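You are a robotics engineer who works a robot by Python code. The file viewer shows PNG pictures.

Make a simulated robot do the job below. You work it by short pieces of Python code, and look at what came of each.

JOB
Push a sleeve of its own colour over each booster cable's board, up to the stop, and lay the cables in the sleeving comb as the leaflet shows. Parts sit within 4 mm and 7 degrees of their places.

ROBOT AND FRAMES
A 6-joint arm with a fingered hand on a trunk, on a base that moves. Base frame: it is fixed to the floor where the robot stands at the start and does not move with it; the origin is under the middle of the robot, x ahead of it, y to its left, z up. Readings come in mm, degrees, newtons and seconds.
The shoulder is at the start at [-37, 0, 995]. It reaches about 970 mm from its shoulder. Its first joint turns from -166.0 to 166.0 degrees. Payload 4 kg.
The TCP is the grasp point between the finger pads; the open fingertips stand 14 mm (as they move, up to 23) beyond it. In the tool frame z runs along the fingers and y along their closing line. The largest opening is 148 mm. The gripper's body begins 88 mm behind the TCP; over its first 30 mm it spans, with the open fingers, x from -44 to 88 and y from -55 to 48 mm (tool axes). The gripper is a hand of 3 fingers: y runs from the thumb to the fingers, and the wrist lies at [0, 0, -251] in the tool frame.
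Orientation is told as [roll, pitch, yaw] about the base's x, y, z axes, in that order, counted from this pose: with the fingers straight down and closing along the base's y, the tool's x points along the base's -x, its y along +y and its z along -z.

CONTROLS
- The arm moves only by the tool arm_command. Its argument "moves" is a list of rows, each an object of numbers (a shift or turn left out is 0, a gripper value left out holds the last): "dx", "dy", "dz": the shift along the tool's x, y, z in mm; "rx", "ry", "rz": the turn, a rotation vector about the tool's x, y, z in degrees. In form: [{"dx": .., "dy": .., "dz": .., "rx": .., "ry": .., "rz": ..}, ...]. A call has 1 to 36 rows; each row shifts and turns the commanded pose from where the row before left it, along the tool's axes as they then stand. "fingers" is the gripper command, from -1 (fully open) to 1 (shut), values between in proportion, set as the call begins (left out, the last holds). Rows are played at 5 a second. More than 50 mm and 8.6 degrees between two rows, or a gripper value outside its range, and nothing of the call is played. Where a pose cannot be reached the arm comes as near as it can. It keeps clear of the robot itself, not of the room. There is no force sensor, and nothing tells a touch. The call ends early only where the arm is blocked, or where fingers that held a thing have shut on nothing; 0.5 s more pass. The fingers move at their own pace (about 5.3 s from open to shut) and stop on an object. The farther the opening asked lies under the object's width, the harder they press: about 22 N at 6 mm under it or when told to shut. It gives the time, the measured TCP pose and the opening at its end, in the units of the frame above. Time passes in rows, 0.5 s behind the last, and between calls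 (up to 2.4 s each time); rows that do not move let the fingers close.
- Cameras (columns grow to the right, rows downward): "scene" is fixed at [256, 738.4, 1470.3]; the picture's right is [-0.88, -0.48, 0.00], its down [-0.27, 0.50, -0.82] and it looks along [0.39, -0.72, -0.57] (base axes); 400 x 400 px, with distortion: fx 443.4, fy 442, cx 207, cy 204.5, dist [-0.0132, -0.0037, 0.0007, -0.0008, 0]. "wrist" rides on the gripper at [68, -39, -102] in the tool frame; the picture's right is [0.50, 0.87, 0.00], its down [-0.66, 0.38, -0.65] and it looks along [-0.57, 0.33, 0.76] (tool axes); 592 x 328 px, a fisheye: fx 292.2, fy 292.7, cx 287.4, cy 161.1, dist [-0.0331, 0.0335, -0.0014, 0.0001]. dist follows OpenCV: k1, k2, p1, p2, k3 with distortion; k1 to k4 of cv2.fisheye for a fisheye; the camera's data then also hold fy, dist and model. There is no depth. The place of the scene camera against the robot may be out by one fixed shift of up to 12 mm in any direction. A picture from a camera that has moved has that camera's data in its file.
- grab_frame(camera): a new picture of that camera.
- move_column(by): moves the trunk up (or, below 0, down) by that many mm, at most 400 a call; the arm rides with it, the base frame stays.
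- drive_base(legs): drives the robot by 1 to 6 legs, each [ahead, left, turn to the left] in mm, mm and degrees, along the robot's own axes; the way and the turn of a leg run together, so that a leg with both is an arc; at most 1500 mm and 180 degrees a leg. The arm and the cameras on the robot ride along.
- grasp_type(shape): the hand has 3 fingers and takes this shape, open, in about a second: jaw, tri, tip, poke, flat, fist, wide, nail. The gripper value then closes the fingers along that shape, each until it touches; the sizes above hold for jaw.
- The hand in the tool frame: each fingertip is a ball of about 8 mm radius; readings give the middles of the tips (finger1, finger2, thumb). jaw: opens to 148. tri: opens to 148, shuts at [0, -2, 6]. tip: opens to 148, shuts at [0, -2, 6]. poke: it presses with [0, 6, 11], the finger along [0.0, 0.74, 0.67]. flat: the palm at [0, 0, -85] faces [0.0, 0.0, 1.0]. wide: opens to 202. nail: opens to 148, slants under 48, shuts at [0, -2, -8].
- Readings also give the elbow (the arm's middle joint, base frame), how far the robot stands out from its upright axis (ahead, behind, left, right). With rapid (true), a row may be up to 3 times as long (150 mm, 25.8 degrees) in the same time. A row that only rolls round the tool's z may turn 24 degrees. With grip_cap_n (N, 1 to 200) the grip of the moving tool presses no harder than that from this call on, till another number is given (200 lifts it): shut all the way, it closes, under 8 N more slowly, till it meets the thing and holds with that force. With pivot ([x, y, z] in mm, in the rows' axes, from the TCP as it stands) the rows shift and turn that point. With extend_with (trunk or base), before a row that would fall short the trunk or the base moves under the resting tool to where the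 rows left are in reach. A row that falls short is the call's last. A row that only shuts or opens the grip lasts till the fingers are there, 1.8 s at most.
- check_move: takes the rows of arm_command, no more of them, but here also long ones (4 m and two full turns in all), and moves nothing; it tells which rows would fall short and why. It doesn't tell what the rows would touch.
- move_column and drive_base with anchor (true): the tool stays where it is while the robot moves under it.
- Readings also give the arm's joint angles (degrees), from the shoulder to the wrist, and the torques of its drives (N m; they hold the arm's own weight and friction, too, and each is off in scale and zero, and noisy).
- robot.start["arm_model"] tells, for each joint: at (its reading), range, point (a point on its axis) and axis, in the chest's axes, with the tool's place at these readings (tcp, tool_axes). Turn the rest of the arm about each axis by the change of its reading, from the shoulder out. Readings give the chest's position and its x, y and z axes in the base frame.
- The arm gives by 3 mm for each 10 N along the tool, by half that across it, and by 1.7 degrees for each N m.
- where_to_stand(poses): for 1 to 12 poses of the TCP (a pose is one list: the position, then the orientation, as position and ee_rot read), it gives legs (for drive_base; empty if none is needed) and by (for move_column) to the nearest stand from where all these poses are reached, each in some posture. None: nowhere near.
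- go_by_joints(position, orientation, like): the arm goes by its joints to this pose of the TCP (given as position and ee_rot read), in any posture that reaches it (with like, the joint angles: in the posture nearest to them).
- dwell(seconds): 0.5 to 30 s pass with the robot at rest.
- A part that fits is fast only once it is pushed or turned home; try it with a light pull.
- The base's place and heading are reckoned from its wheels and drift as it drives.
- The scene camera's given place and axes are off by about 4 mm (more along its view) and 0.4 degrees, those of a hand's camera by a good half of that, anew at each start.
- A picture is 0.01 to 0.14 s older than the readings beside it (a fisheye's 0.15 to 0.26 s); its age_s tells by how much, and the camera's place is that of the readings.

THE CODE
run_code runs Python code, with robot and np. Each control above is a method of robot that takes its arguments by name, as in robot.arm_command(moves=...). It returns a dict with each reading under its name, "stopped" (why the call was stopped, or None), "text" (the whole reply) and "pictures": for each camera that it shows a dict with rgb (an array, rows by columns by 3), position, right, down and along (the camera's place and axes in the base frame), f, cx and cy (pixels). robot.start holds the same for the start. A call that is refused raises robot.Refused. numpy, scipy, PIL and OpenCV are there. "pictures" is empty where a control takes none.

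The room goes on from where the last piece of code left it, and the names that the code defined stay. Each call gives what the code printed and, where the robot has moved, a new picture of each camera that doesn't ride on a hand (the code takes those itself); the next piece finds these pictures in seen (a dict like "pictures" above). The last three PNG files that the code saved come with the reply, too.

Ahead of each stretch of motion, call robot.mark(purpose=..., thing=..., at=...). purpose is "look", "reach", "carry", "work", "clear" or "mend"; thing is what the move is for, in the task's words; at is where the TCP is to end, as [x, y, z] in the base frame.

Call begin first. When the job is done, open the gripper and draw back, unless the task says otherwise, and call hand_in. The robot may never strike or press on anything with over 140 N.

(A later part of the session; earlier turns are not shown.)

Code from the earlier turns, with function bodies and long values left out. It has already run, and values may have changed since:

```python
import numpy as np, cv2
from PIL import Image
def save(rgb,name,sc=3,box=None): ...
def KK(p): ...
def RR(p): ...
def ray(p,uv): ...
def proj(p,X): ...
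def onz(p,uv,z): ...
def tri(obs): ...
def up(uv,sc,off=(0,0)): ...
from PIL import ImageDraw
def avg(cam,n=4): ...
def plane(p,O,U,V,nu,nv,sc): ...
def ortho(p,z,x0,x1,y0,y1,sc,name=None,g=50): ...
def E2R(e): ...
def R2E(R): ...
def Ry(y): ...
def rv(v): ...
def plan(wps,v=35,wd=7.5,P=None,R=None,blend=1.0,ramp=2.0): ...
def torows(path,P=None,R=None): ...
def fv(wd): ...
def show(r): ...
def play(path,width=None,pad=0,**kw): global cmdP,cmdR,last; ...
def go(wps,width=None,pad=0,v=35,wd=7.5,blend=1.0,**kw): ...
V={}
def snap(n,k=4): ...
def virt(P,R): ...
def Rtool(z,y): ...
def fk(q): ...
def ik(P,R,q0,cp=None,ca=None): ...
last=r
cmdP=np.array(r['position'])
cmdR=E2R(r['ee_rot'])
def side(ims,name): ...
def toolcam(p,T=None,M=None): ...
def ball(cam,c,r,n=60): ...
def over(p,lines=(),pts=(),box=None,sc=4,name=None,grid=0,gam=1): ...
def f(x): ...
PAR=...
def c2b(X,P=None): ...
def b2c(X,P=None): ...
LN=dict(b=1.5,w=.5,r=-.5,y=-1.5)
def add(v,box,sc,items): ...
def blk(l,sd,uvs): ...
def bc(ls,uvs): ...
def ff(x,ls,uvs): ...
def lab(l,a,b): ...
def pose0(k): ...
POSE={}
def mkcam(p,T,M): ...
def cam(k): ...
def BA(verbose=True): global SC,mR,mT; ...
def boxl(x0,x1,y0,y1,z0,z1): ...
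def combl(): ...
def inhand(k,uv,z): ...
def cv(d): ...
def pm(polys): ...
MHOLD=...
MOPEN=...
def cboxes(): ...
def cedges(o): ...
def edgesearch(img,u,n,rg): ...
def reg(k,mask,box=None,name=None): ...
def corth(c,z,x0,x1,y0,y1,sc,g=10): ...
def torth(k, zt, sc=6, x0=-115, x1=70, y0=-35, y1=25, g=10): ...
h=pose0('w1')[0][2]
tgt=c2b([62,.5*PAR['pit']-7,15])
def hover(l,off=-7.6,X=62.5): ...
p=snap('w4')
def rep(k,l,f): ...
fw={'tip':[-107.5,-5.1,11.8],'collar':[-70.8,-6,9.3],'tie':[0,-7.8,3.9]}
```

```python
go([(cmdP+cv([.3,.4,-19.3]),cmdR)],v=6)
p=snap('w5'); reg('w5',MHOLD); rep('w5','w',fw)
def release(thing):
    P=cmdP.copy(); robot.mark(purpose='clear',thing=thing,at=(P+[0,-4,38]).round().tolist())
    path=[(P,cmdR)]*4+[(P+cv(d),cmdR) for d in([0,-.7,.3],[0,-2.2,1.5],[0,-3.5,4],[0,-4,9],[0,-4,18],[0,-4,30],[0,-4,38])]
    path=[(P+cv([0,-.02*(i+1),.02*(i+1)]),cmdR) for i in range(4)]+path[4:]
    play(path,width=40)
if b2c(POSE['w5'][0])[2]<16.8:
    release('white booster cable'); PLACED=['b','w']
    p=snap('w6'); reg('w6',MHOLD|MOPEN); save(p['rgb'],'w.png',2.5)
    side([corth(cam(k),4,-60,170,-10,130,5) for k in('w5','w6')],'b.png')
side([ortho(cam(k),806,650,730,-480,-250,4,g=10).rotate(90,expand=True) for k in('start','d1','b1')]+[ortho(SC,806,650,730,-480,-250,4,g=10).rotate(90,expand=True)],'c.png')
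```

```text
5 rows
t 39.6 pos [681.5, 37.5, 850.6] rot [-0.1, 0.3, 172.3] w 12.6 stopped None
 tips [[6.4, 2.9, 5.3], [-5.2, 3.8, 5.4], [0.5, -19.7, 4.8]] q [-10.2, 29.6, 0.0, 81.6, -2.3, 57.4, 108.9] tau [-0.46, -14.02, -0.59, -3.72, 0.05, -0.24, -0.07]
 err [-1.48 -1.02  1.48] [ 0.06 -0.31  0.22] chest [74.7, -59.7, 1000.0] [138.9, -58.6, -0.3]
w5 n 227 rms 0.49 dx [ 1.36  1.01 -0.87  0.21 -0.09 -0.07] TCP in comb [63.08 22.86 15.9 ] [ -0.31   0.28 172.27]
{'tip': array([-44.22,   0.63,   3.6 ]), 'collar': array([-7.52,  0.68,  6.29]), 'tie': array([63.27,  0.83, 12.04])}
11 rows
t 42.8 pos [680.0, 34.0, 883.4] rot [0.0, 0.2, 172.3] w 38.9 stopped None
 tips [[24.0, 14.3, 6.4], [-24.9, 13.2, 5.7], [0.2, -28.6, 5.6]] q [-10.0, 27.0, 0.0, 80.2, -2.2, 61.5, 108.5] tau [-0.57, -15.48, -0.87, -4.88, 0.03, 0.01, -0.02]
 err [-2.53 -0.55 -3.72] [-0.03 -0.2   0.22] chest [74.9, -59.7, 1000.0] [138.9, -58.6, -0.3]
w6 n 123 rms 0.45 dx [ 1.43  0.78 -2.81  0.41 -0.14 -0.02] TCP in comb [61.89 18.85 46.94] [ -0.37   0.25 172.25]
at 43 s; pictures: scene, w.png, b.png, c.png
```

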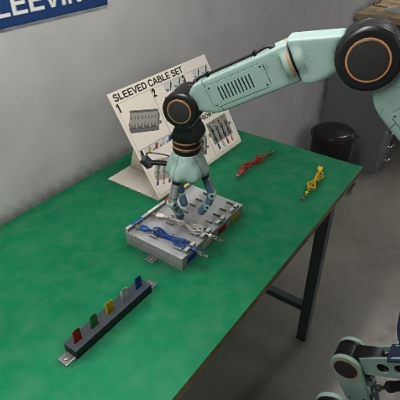

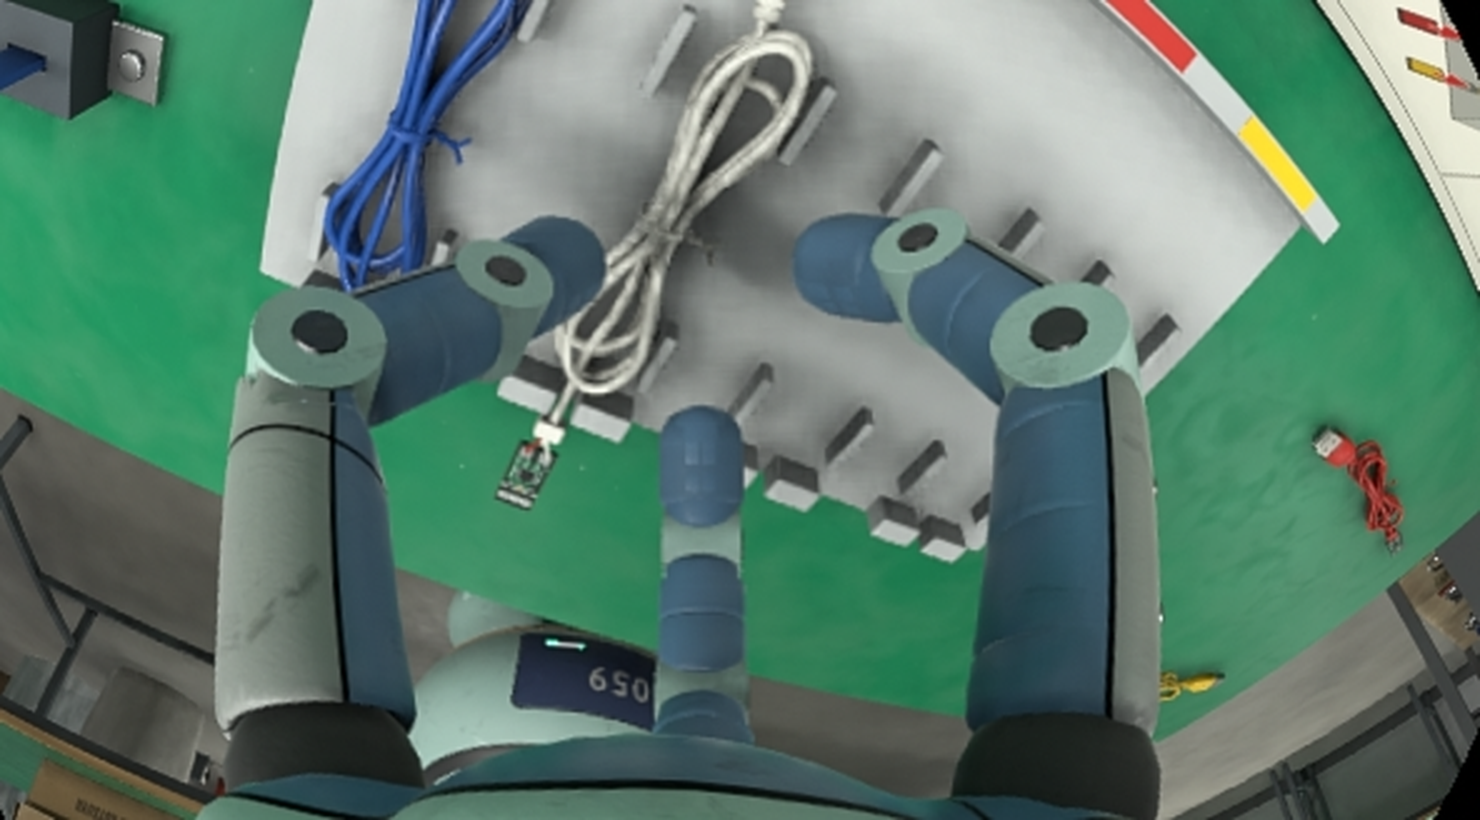

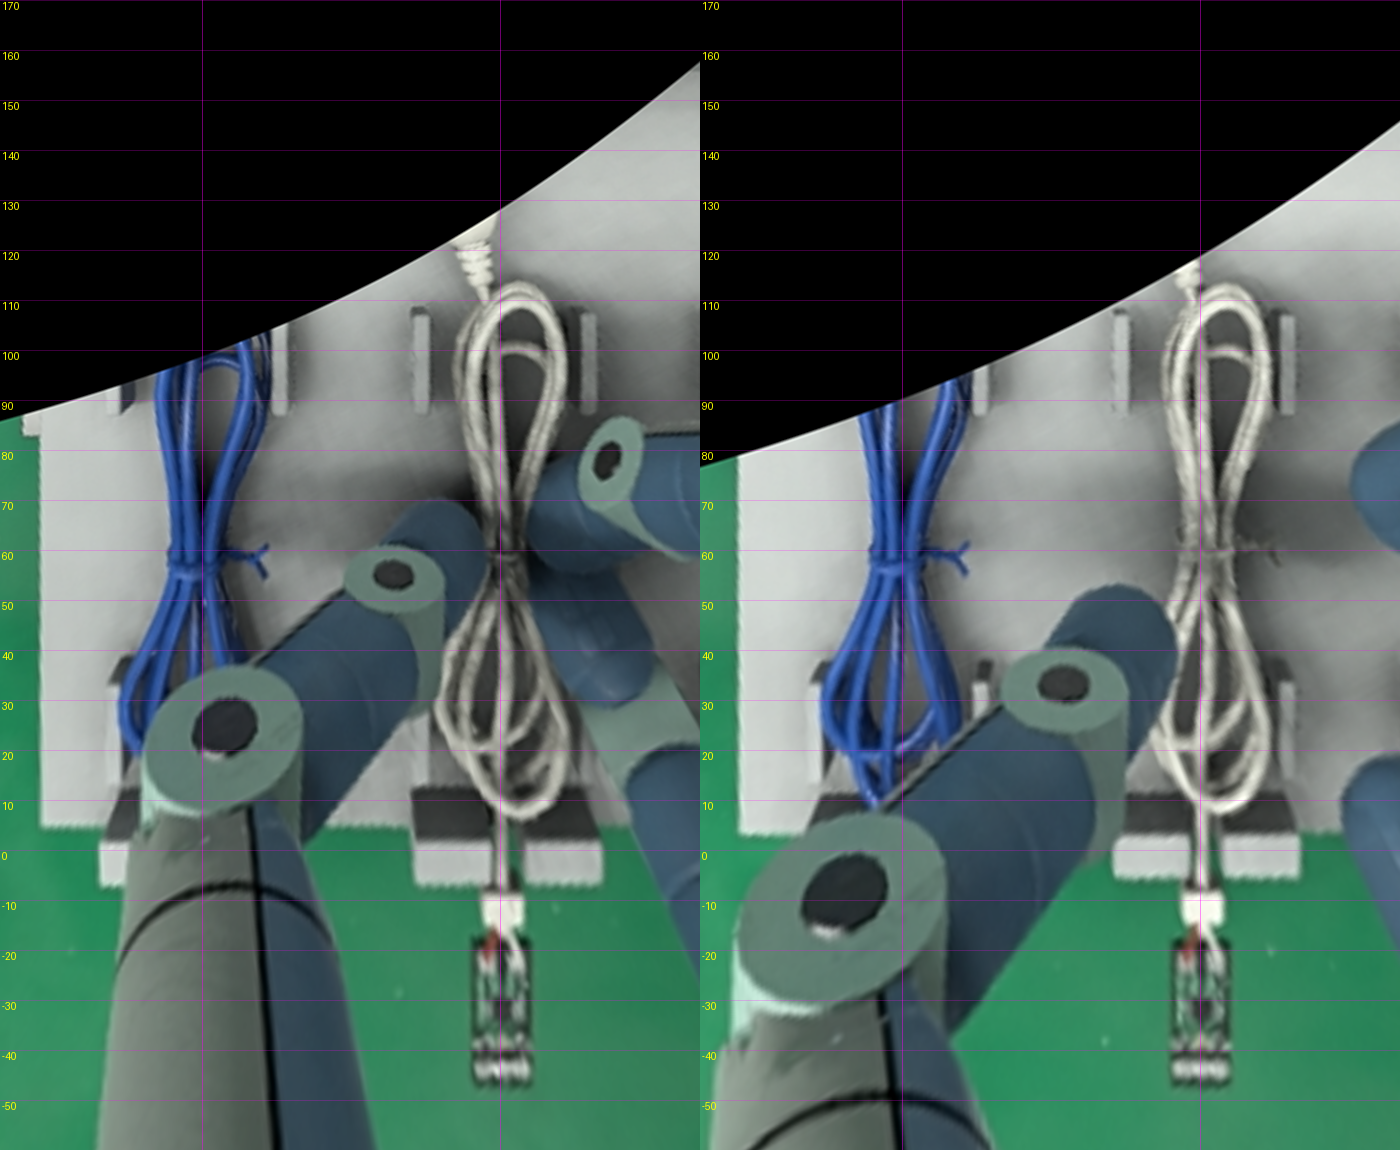

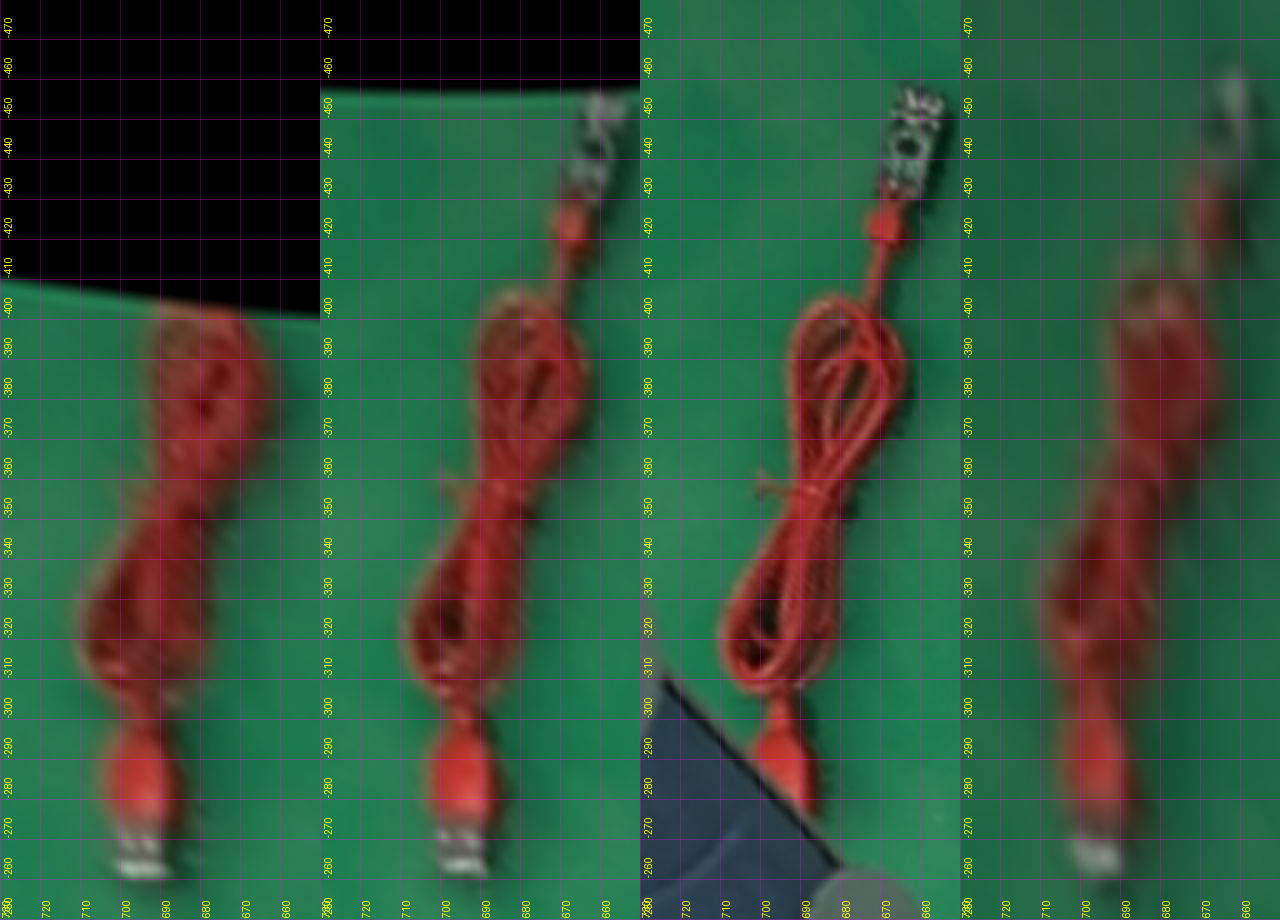

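```python
def sync(apply=True):
    global cmdP
    r=robot.check_move(moves=[{'dx':0}]); k=[x for x in r if x.startswith('fingertips')][0]
    est=np.mean(np.array(r[k])-np.array(last['fingertips'])@cmdR.T,0); d=est-cmdP; print('sync',d)
    if apply and np.abs(d).max()>.9: cmdP=est
sync()
robot.mark(purpose='reach',thing='red booster cable',at=[693,-357,815])
go([([686,-250,888],Ry(-120)),([692.8,-357,846],Ry(-104.8))],v=[36,25],wd=8,blend=1.5)
p=snap('r1'); save(p['rgb'],'w.png',2.5); sync(False)
h=pose0('r1')[0][2]; print(pose0('r1')[0])
side([torth('r1',h-806.3),torth('w1',842.3-806.3)],'b.png')
side([ortho(cam(k),806,460,540,-470,-220,4,g=10).rotate(90,expand=True) for k in('start','r1')]+[ortho(SC,806,460,540,-470,-220,4,g=10).rotate(90,expand=True)],'c.png')
```

```text
sync [-0.68 -0.28 -2.22]
15 rows
t 46.1 pos [693.6, -356.6, 847.8] rot [0.1, 0.1, -104.5] w 39.1 stopped None
 tips [[24.0, 14.3, 6.4], [-24.9, 13.2, 5.7], [0.2, -28.6, 5.6]] q [28.0, 43.2, 0.0, 57.9, 5.8, 68.7, -15.2] tau [1.66, -18.31, -0.66, -4.87, 0.06, -0.11, -0.05]
 err [0.8 0.4 1.8] [ 0.07 -0.12  0.3 ] chest [74.9, -59.6, 1000.0] [138.9, -58.6, -0.3]
sync [ 0.28 -0.2  -0.1 ]
[ 693.31 -356.9   847.14]
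at 46 s; pictures: scene, w.png, b.png, c.png
```

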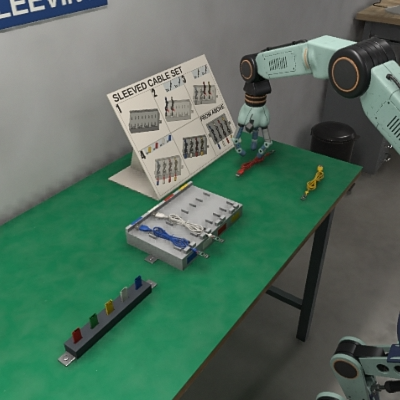

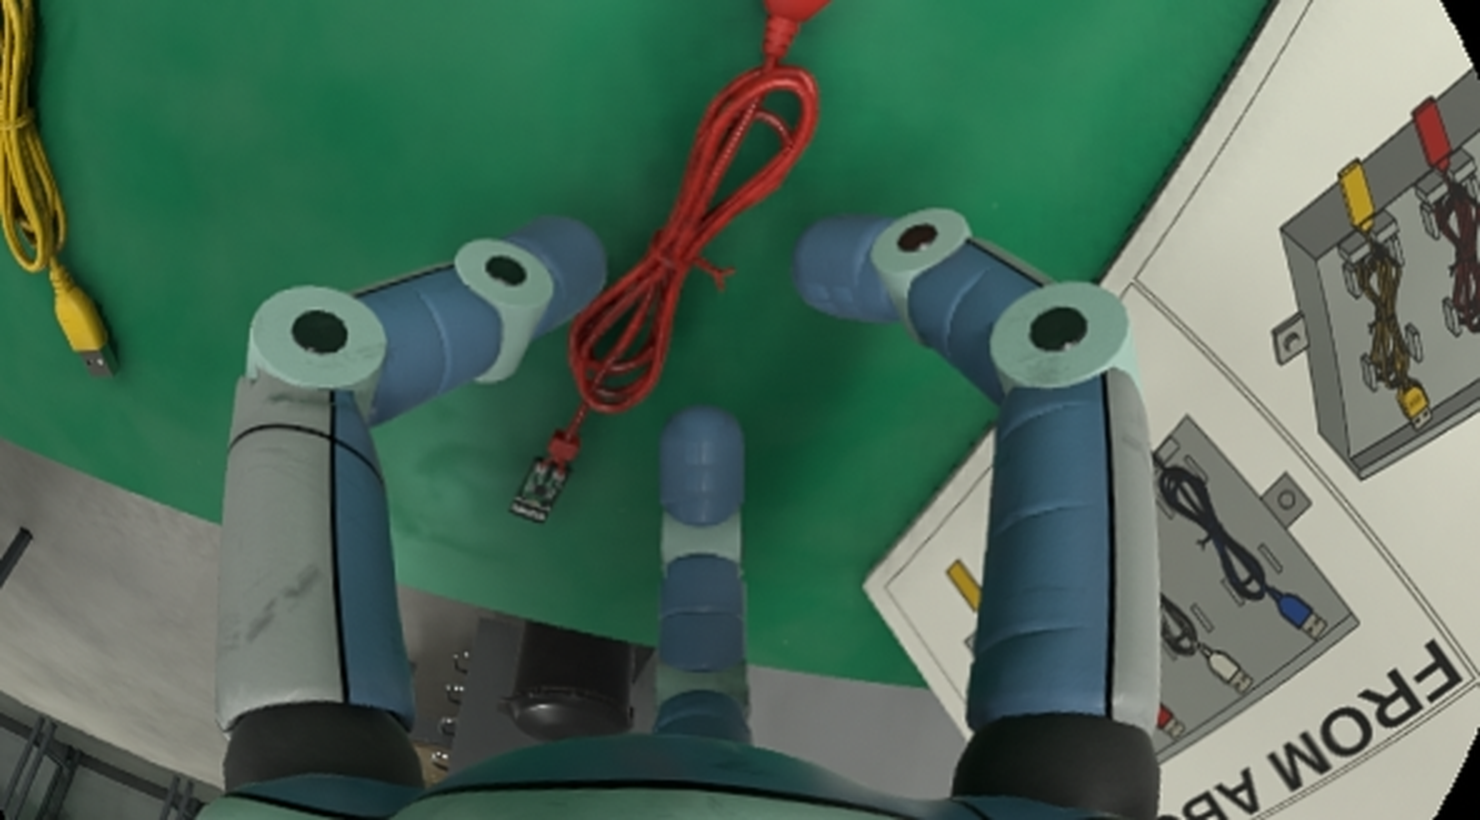

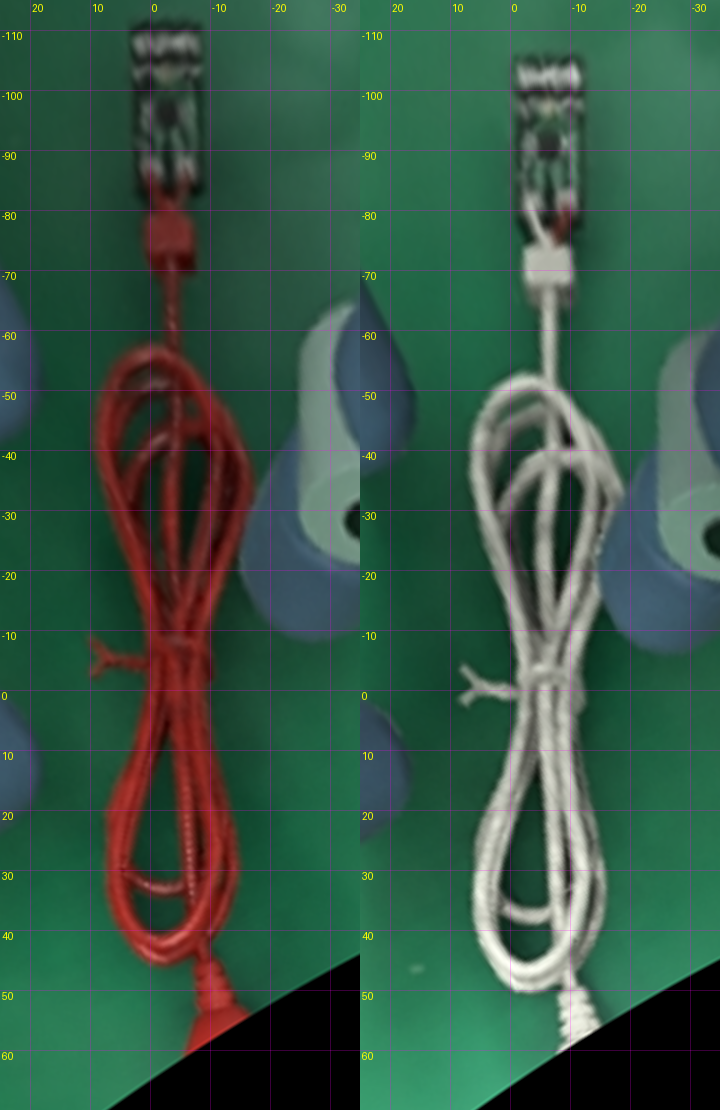

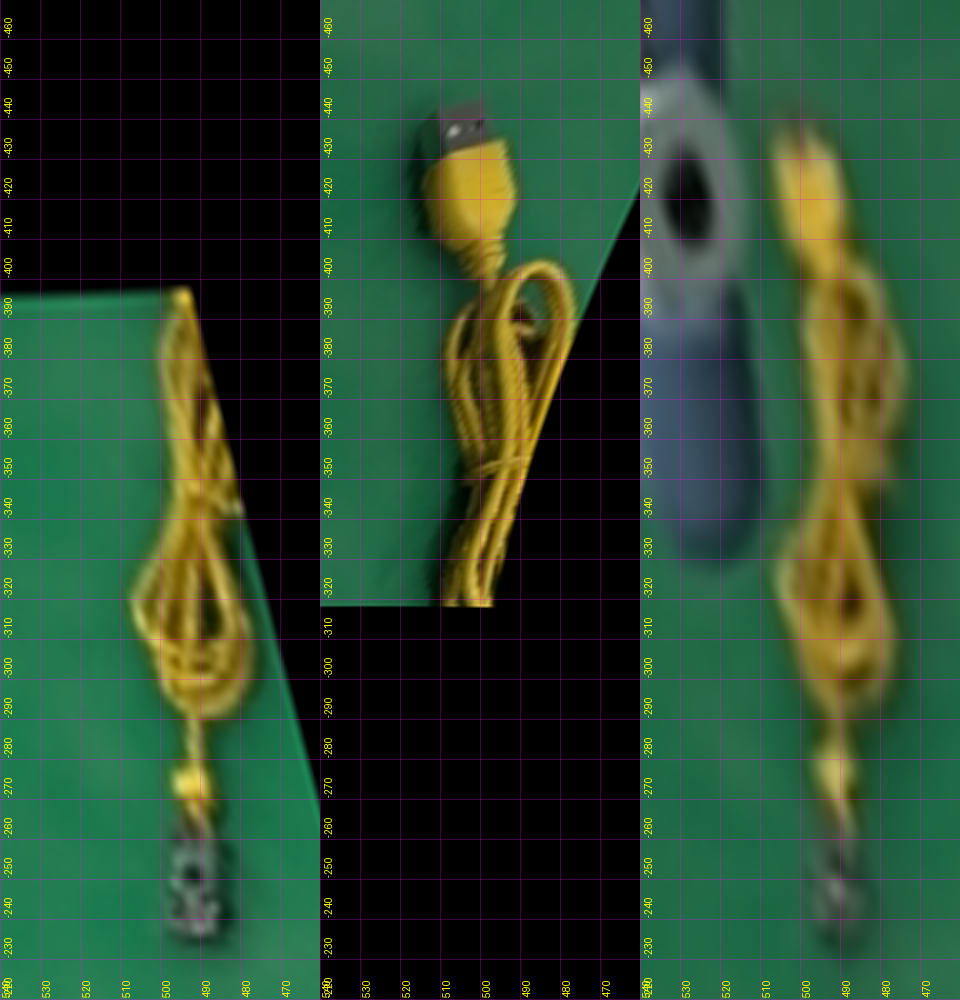

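```python
Pg=cmdP+cmdR@np.array([-4.6,1.9,0])
go([(Pg+[0,0,-14],cmdR),(Pg+[0,0,-31.3],cmdR)],v=10)
play([],width=0,pad=1,grip_cap_n=10)
p=snap('r2')
tgt=c2b([62,-.5*PAR['pit']-7,15]); robot.mark(purpose='carry',thing='red booster cable',at=tgt.round().tolist())
go([(cmdP+[0,0,30],cmdR)],v=10)
p=snap('r3'); save(p['rgb'],'w.png',2.5); sync()
side([torth('r2',8.7),torth('r3',8.7),torth('w4',8.7)],'b.png')
over(cam('r1'),box=(500,20,592,200),sc=7,name='c.png',gam=.7)
```

```text
5 rows
t 47.3 pos [693.2, -362.1, 815.3] rot [0.2, 0.0, -104.6] w 38.8 stopped None
 tips [[24.0, 14.3, 6.4], [-24.9, 13.2, 5.7], [0.2, -28.6, 5.6]] q [28.2, 45.6, 0.0, 58.6, 5.9, 65.6, -15.6] tau [0.79, -17.84, -0.53, -4.61, 0.01, 0.04, -0.01]
 err [-0.26 -0.17  0.6 ] [-0.05 -0.19  0.2 ] chest [74.8, -59.6, 1000.0] [138.9, -58.6, -0.3]
1 rows
t 49.6 pos [693.4, -362.0, 815.0] rot [0.1, 0.0, -104.6] w 10.7 stopped None
 tips [[5.2, 3.0, 4.6], [-6.4, 5.0, 6.2], [0.4, -19.0, 6.1]] q [28.1, 45.7, 0.0, 58.5, 5.9, 65.7, -15.6] tau [1.32, -17.57, -0.7, -4.48, 0.18, -0.11, -0.04]
 err [-0.06 -0.07  0.3 ] [-0.03 -0.1   0.2 ] chest [74.8, -59.6, 1000.0] [138.9, -58.6, -0.3]
5 rows
t 50.9 pos [693.4, -362.7, 843.6] rot [0.2, 0.0, -104.6] w 10.7 stopped None
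 tips [[5.2, 3.0, 4.6], [-6.4, 5.0, 6.2], [0.4, -19.0, 6.1]] q [28.4, 43.8, 0.0, 57.1, 5.8, 68.9, -15.5] tau [1.56, -18.01, -0.6, -4.69, 0.04, 0.06, -0.04]
 err [-0.06 -0.77 -1.1 ] [-0.05 -0.19  0.2 ] chest [74.9, -59.6, 1000.0] [138.9, -58.6, -0.3]
sync [ 0.15 -0.08  0.27]
at 51 s; pictures: scene, w.png, b.png, c.png
```

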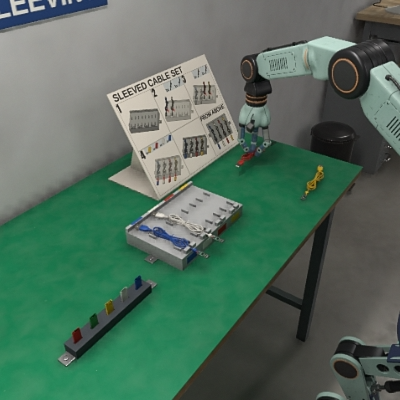

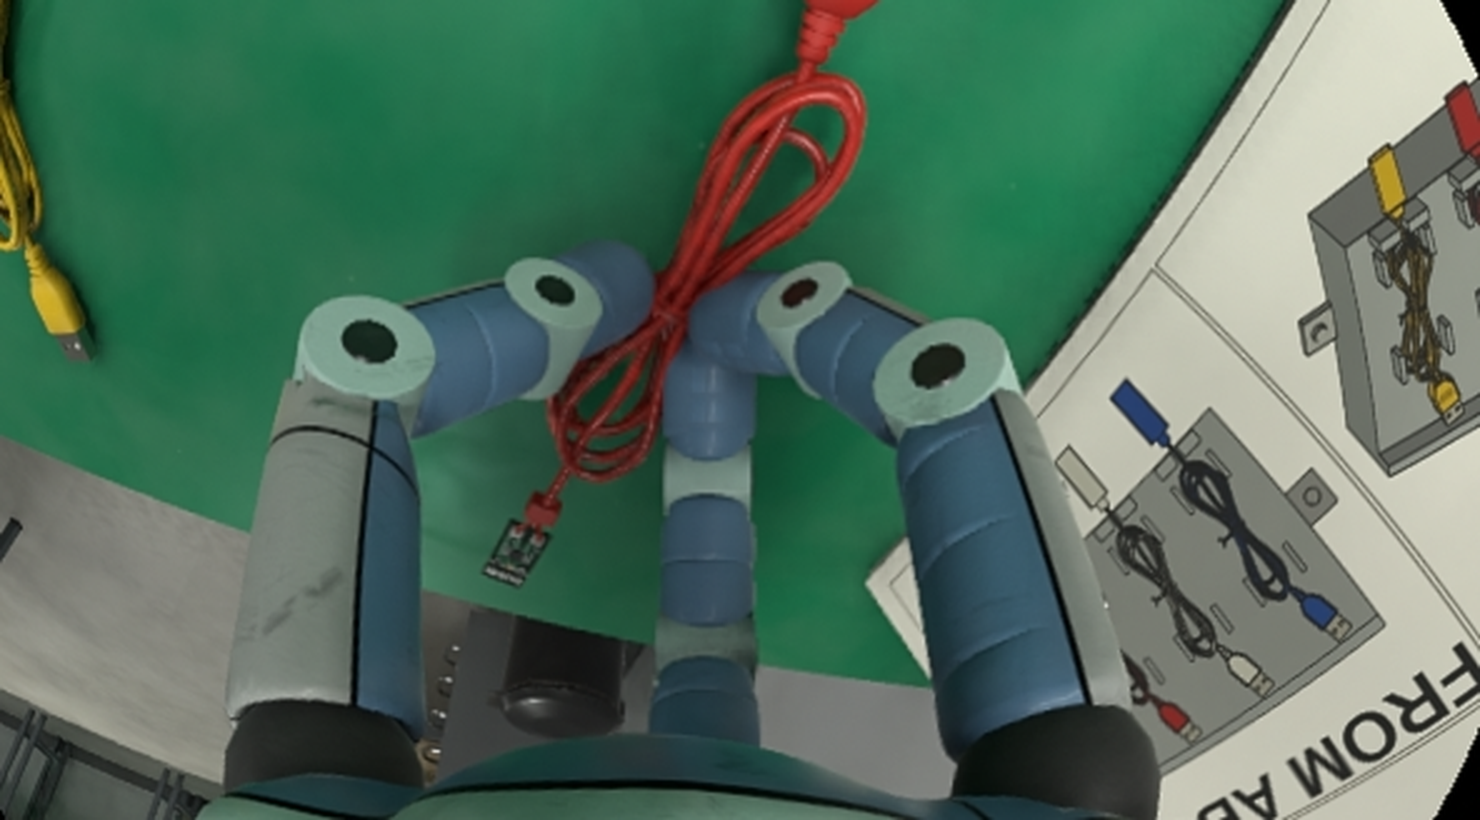

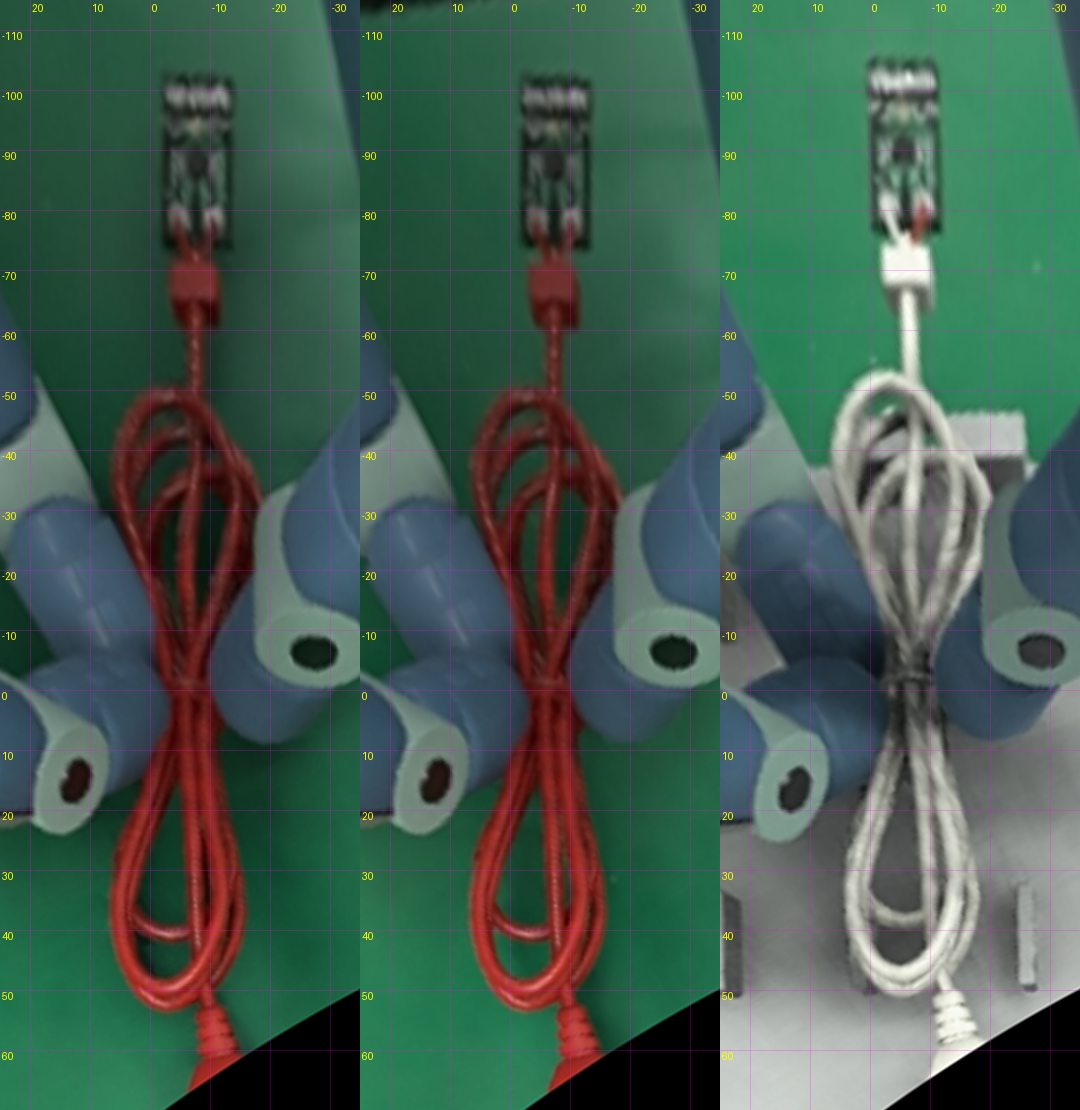

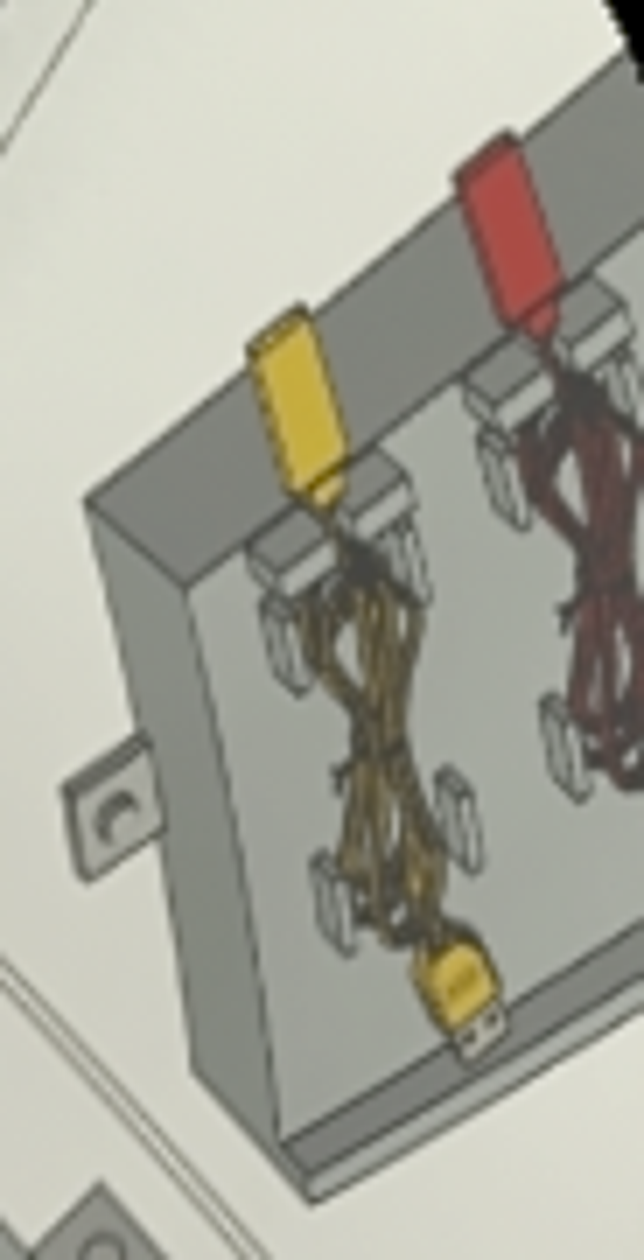

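```python
fr={'tip':[-105,-7.0,11],'collar':[-68.3,-7.1,8.9],'tie':[2.5,-7.2,3.9]}
go([([685,-310,882],Ry(-116)),([675,-70,886],Ry(-178)),(hover('r',-7.2,60.2),Ry(PAR['yaw']-180.3))],v=[24,30,18],wd=8,blend=1.5)
p=snap('r4'); reg('r4',MHOLD,name='a.png'); rep('r4','r',fr)
side([torth('r3',8.7),torth('r4',8.7)],'b.png')
```

```text
16 rows
t 54.6 pos [674.7, -20.3, 866.9] rot [0.0, 0.0, 173.4] w 10.7 stopped None
 tips [[5.2, 3.0, 4.6], [-6.4, 5.0, 6.2], [0.4, -19.0, 6.1]] q [-4.2, 26.0, 0.0, 84.5, -1.0, 58.1, 101.2] tau [-0.6, -15.17, -0.72, -4.73, 0.13, 0.0, -0.06]
 err [ 0.98  0.22 -1.52] [0.   0.   0.12] chest [74.9, -59.7, 1000.0] [138.9, -58.6, -0.3]
r4 n 176 rms 0.51 dx [ 0.53  0.96  1.04  0.12 -0.04 -0.18] TCP in comb [ 61.74 -35.93  34.65] [ -0.11  -0.02 173.21]
{'tip': array([-43.22,   1.63,  23.71]), 'collar': array([-6.52,  1.49, 25.79]), 'tie': array([64.28,  1.11, 30.77])}
at 55 s; pictures: scene, a.png, b.png
```

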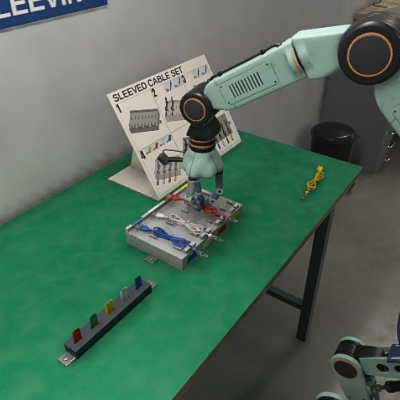

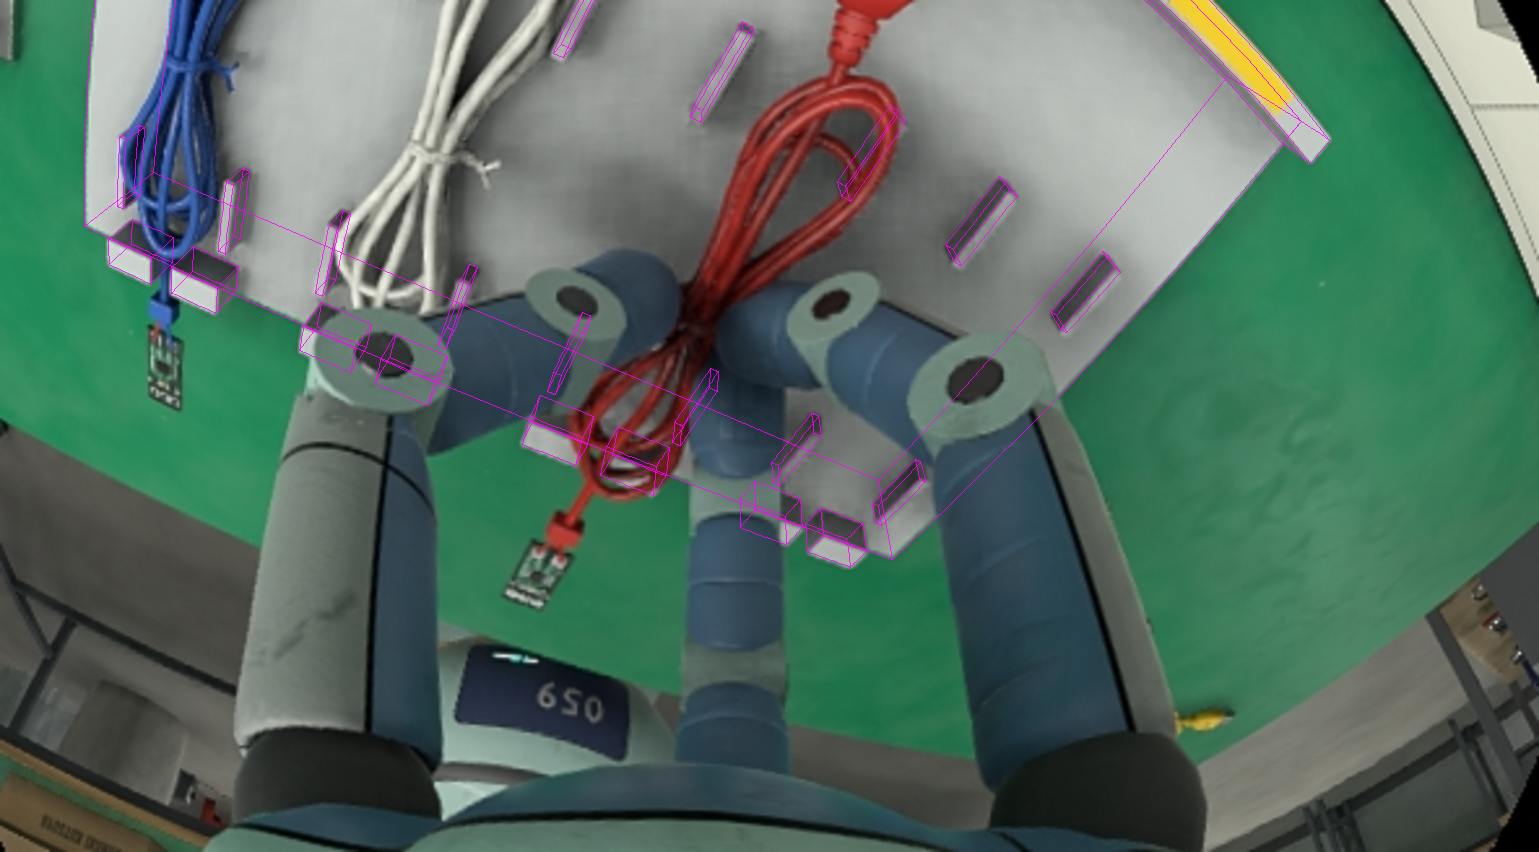

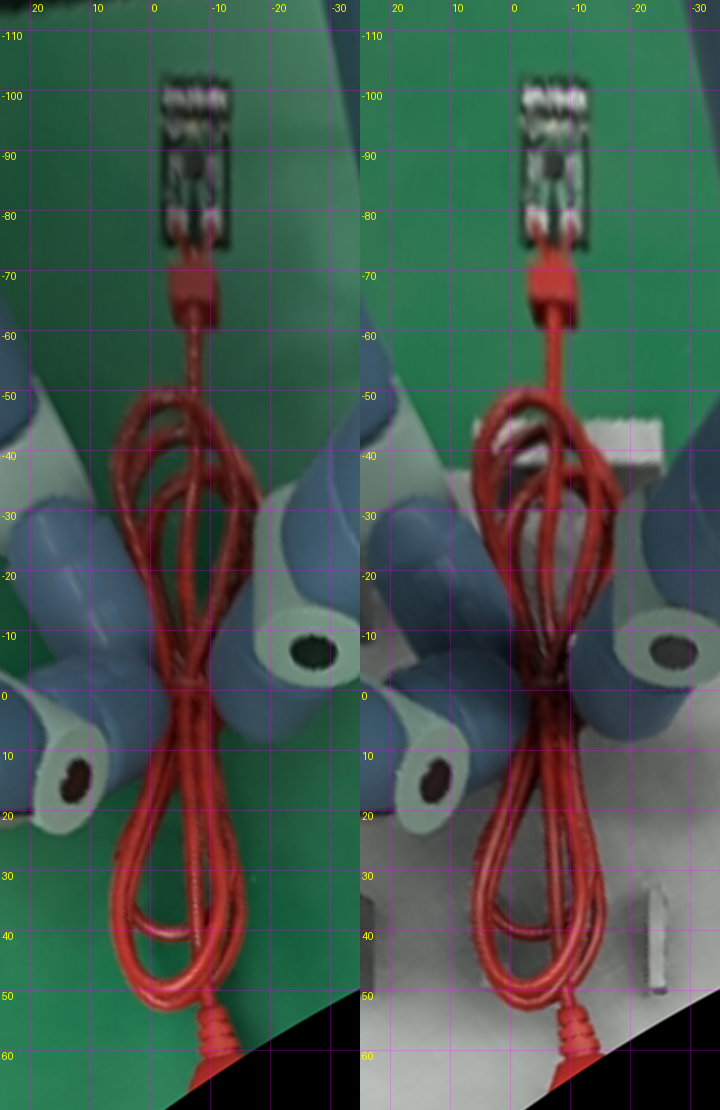

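```python
Rn=rv([0,0,.25])@cmdR; P0=cmdP.copy()
go([(P0+cv([-1.9,-1,-4]),Rn),(P0+cv([-1.9,-1,-18.3]),Rn)],v=6,wd=1,blend=.5)
p=snap('r5'); reg('r5',MHOLD); rep('r5','r',fr); sync()
if b2c(POSE['r5'][0])[2]<17.6:
    release('red booster cable'); PLACED=['b','w','r']
    p=snap('r6'); reg('r6',MHOLD|MOPEN); sync()
    side([corth(cam(k),4,-60,170,-70,120,4) for k in('r5','r6')],'b.png')
save(p['rgb'],'w.png',2.5)
print(robot.check_move(moves=torows(plan([([560,-230,890],Ry(-235)),([486,-344,846],Ry(-270))],v=[36,25],wd=8,blend=1.5)))['text'])
print(ik([486,-344,815],Ry(90),[30,20,0,110,5,40,140]))
```

```text
5 rows
t 55.9 pos [673.0, -21.4, 850.5] rot [0.0, -0.1, 173.5] w 10.7 stopped None
 tips [[5.2, 3.0, 4.6], [-6.4, 5.0, 6.2], [0.4, -19.0, 6.1]] q [-4.2, 27.0, 0.0, 86.1, -0.9, 55.6, 101.1] tau [-0.36, -15.73, -0.78, -4.13, 0.08, -0.08, -0.09]
 err [ 1.28 -0.09  0.38] [ 0.01  0.1  -0.03] chest [74.9, -59.6, 1000.0] [138.9, -58.6, -0.3]
r5 n 192 rms 0.53 dx [ 0.47  0.8   0.96  0.28 -0.11 -0.19] TCP in comb [ 59.21 -36.78  17.86] [ -0.28  -0.03 173.24]
{'tip': array([-45.75,   0.75,   6.96]), 'collar': array([-9.05,  0.62,  9.04]), 'tie': array([61.75,  0.27, 13.99])}
sync [0.13 0.3  0.84]
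every row is in reach
fingertips at the last pose, as now bent (base frame): [[484.0, -349.0, 841.0], [482.0, -338.0, 840.0], [506.0, -344.0, 840.0]]
(array([ 38.2,  20.7,   0. , 108.8,  10.6,  41.9, 134.3]), 0.0)
at 56 s; pictures: scene, w.png
```

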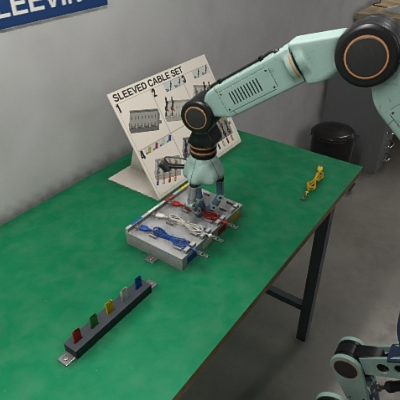

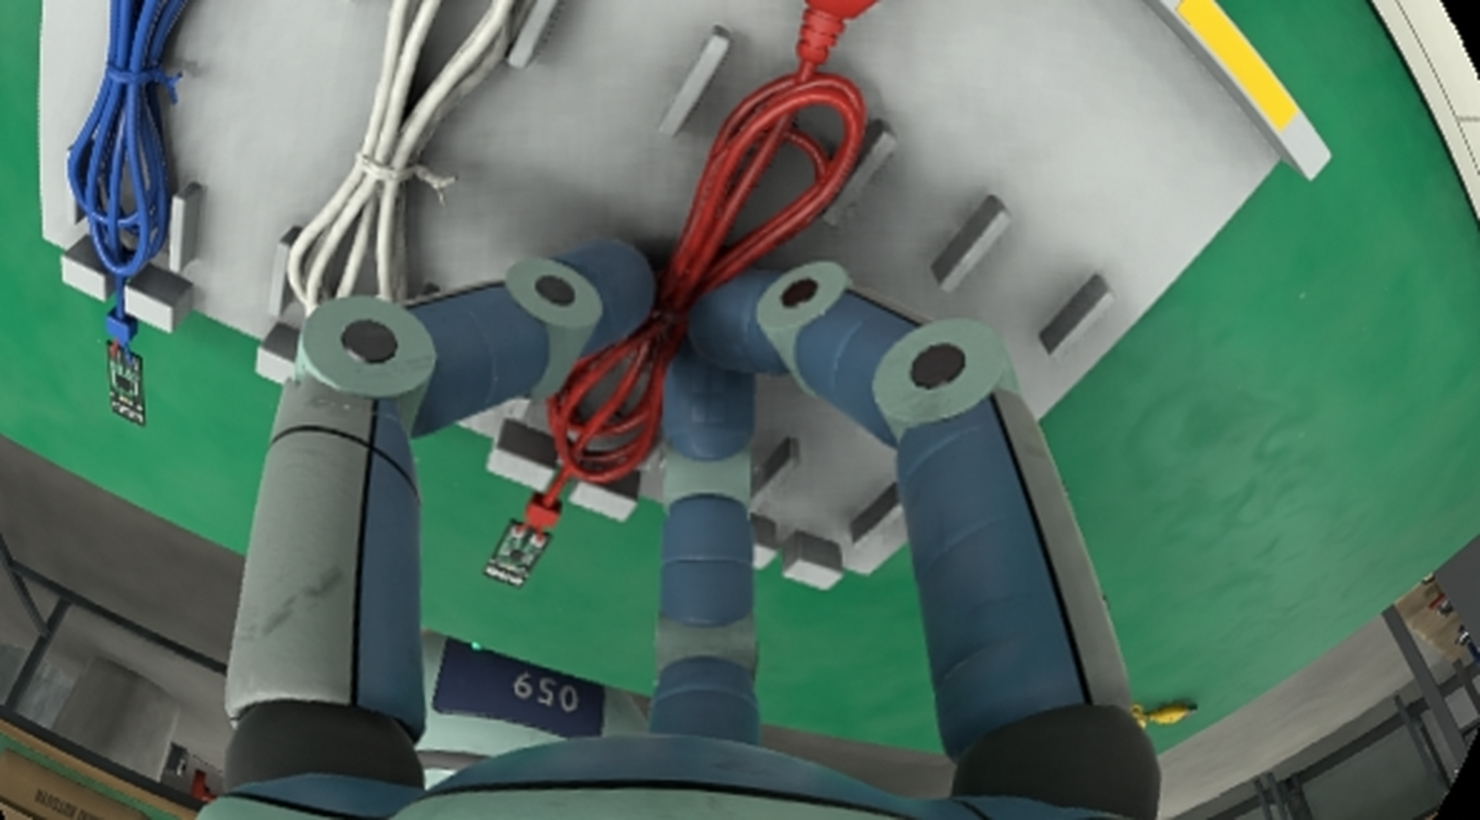

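```python
go([(cmdP+cv([.8,-.2,-1.6]),cmdR)],v=5)
release('red booster cable'); PLACED=['b','w','r']
p=snap('r6'); reg('r6',MHOLD|MOPEN); sync()
side([corth(cam(k),4,-60,170,-70,120,4) for k in('r5','r6')],'b.png')
save(p['rgb'],'w.png',2.5)
```

```text
1 rows
t 56.3 pos [672.7, -21.1, 849.6] rot [-0.1, 0.0, 173.5] w 10.7 stopped None
 tips [[5.2, 3.0, 4.6], [-6.4, 5.0, 6.2], [0.4, -19.0, 6.1]] q [-4.1, 27.0, 0.0, 86.0, -0.9, 55.6, 101.0] tau [0.16, -14.18, -0.74, -4.3, -0.02, -0.04, -0.1]
 err [0.21 0.49 1.08] [ 0.1  -0.01 -0.03] chest [74.7, -59.6, 1000.0] [138.9, -58.6, -0.3]
11 rows
t 60.1 pos [671.9, -23.0, 887.6] rot [-0.1, 0.0, 173.5] w 39.8 stopped None
 tips [[24.9, 13.7, 5.3], [-25.6, 13.6, 6.2], [-0.5, -27.6, 5.7]] q [-3.9, 24.4, 0.0, 84.0, -0.8, 60.2, 100.7] tau [-0.63, -14.64, -0.9, -4.75, 0.1, -0.02, -0.01]
 err [-0.15  2.57  1.08] [ 0.1  -0.01 -0.03] chest [74.9, -59.7, 1000.0] [138.9, -58.6, -0.3]
r6 n 129 rms 0.52 dx [ 1.21  0.2  -2.26  0.07 -0.03 -0.19] TCP in comb [ 59.79 -40.23  51.15] [ -0.14  -0.   173.31]
sync [0.67 0.42 0.21]
at 60 s; pictures: scene, b.png, w.png
```

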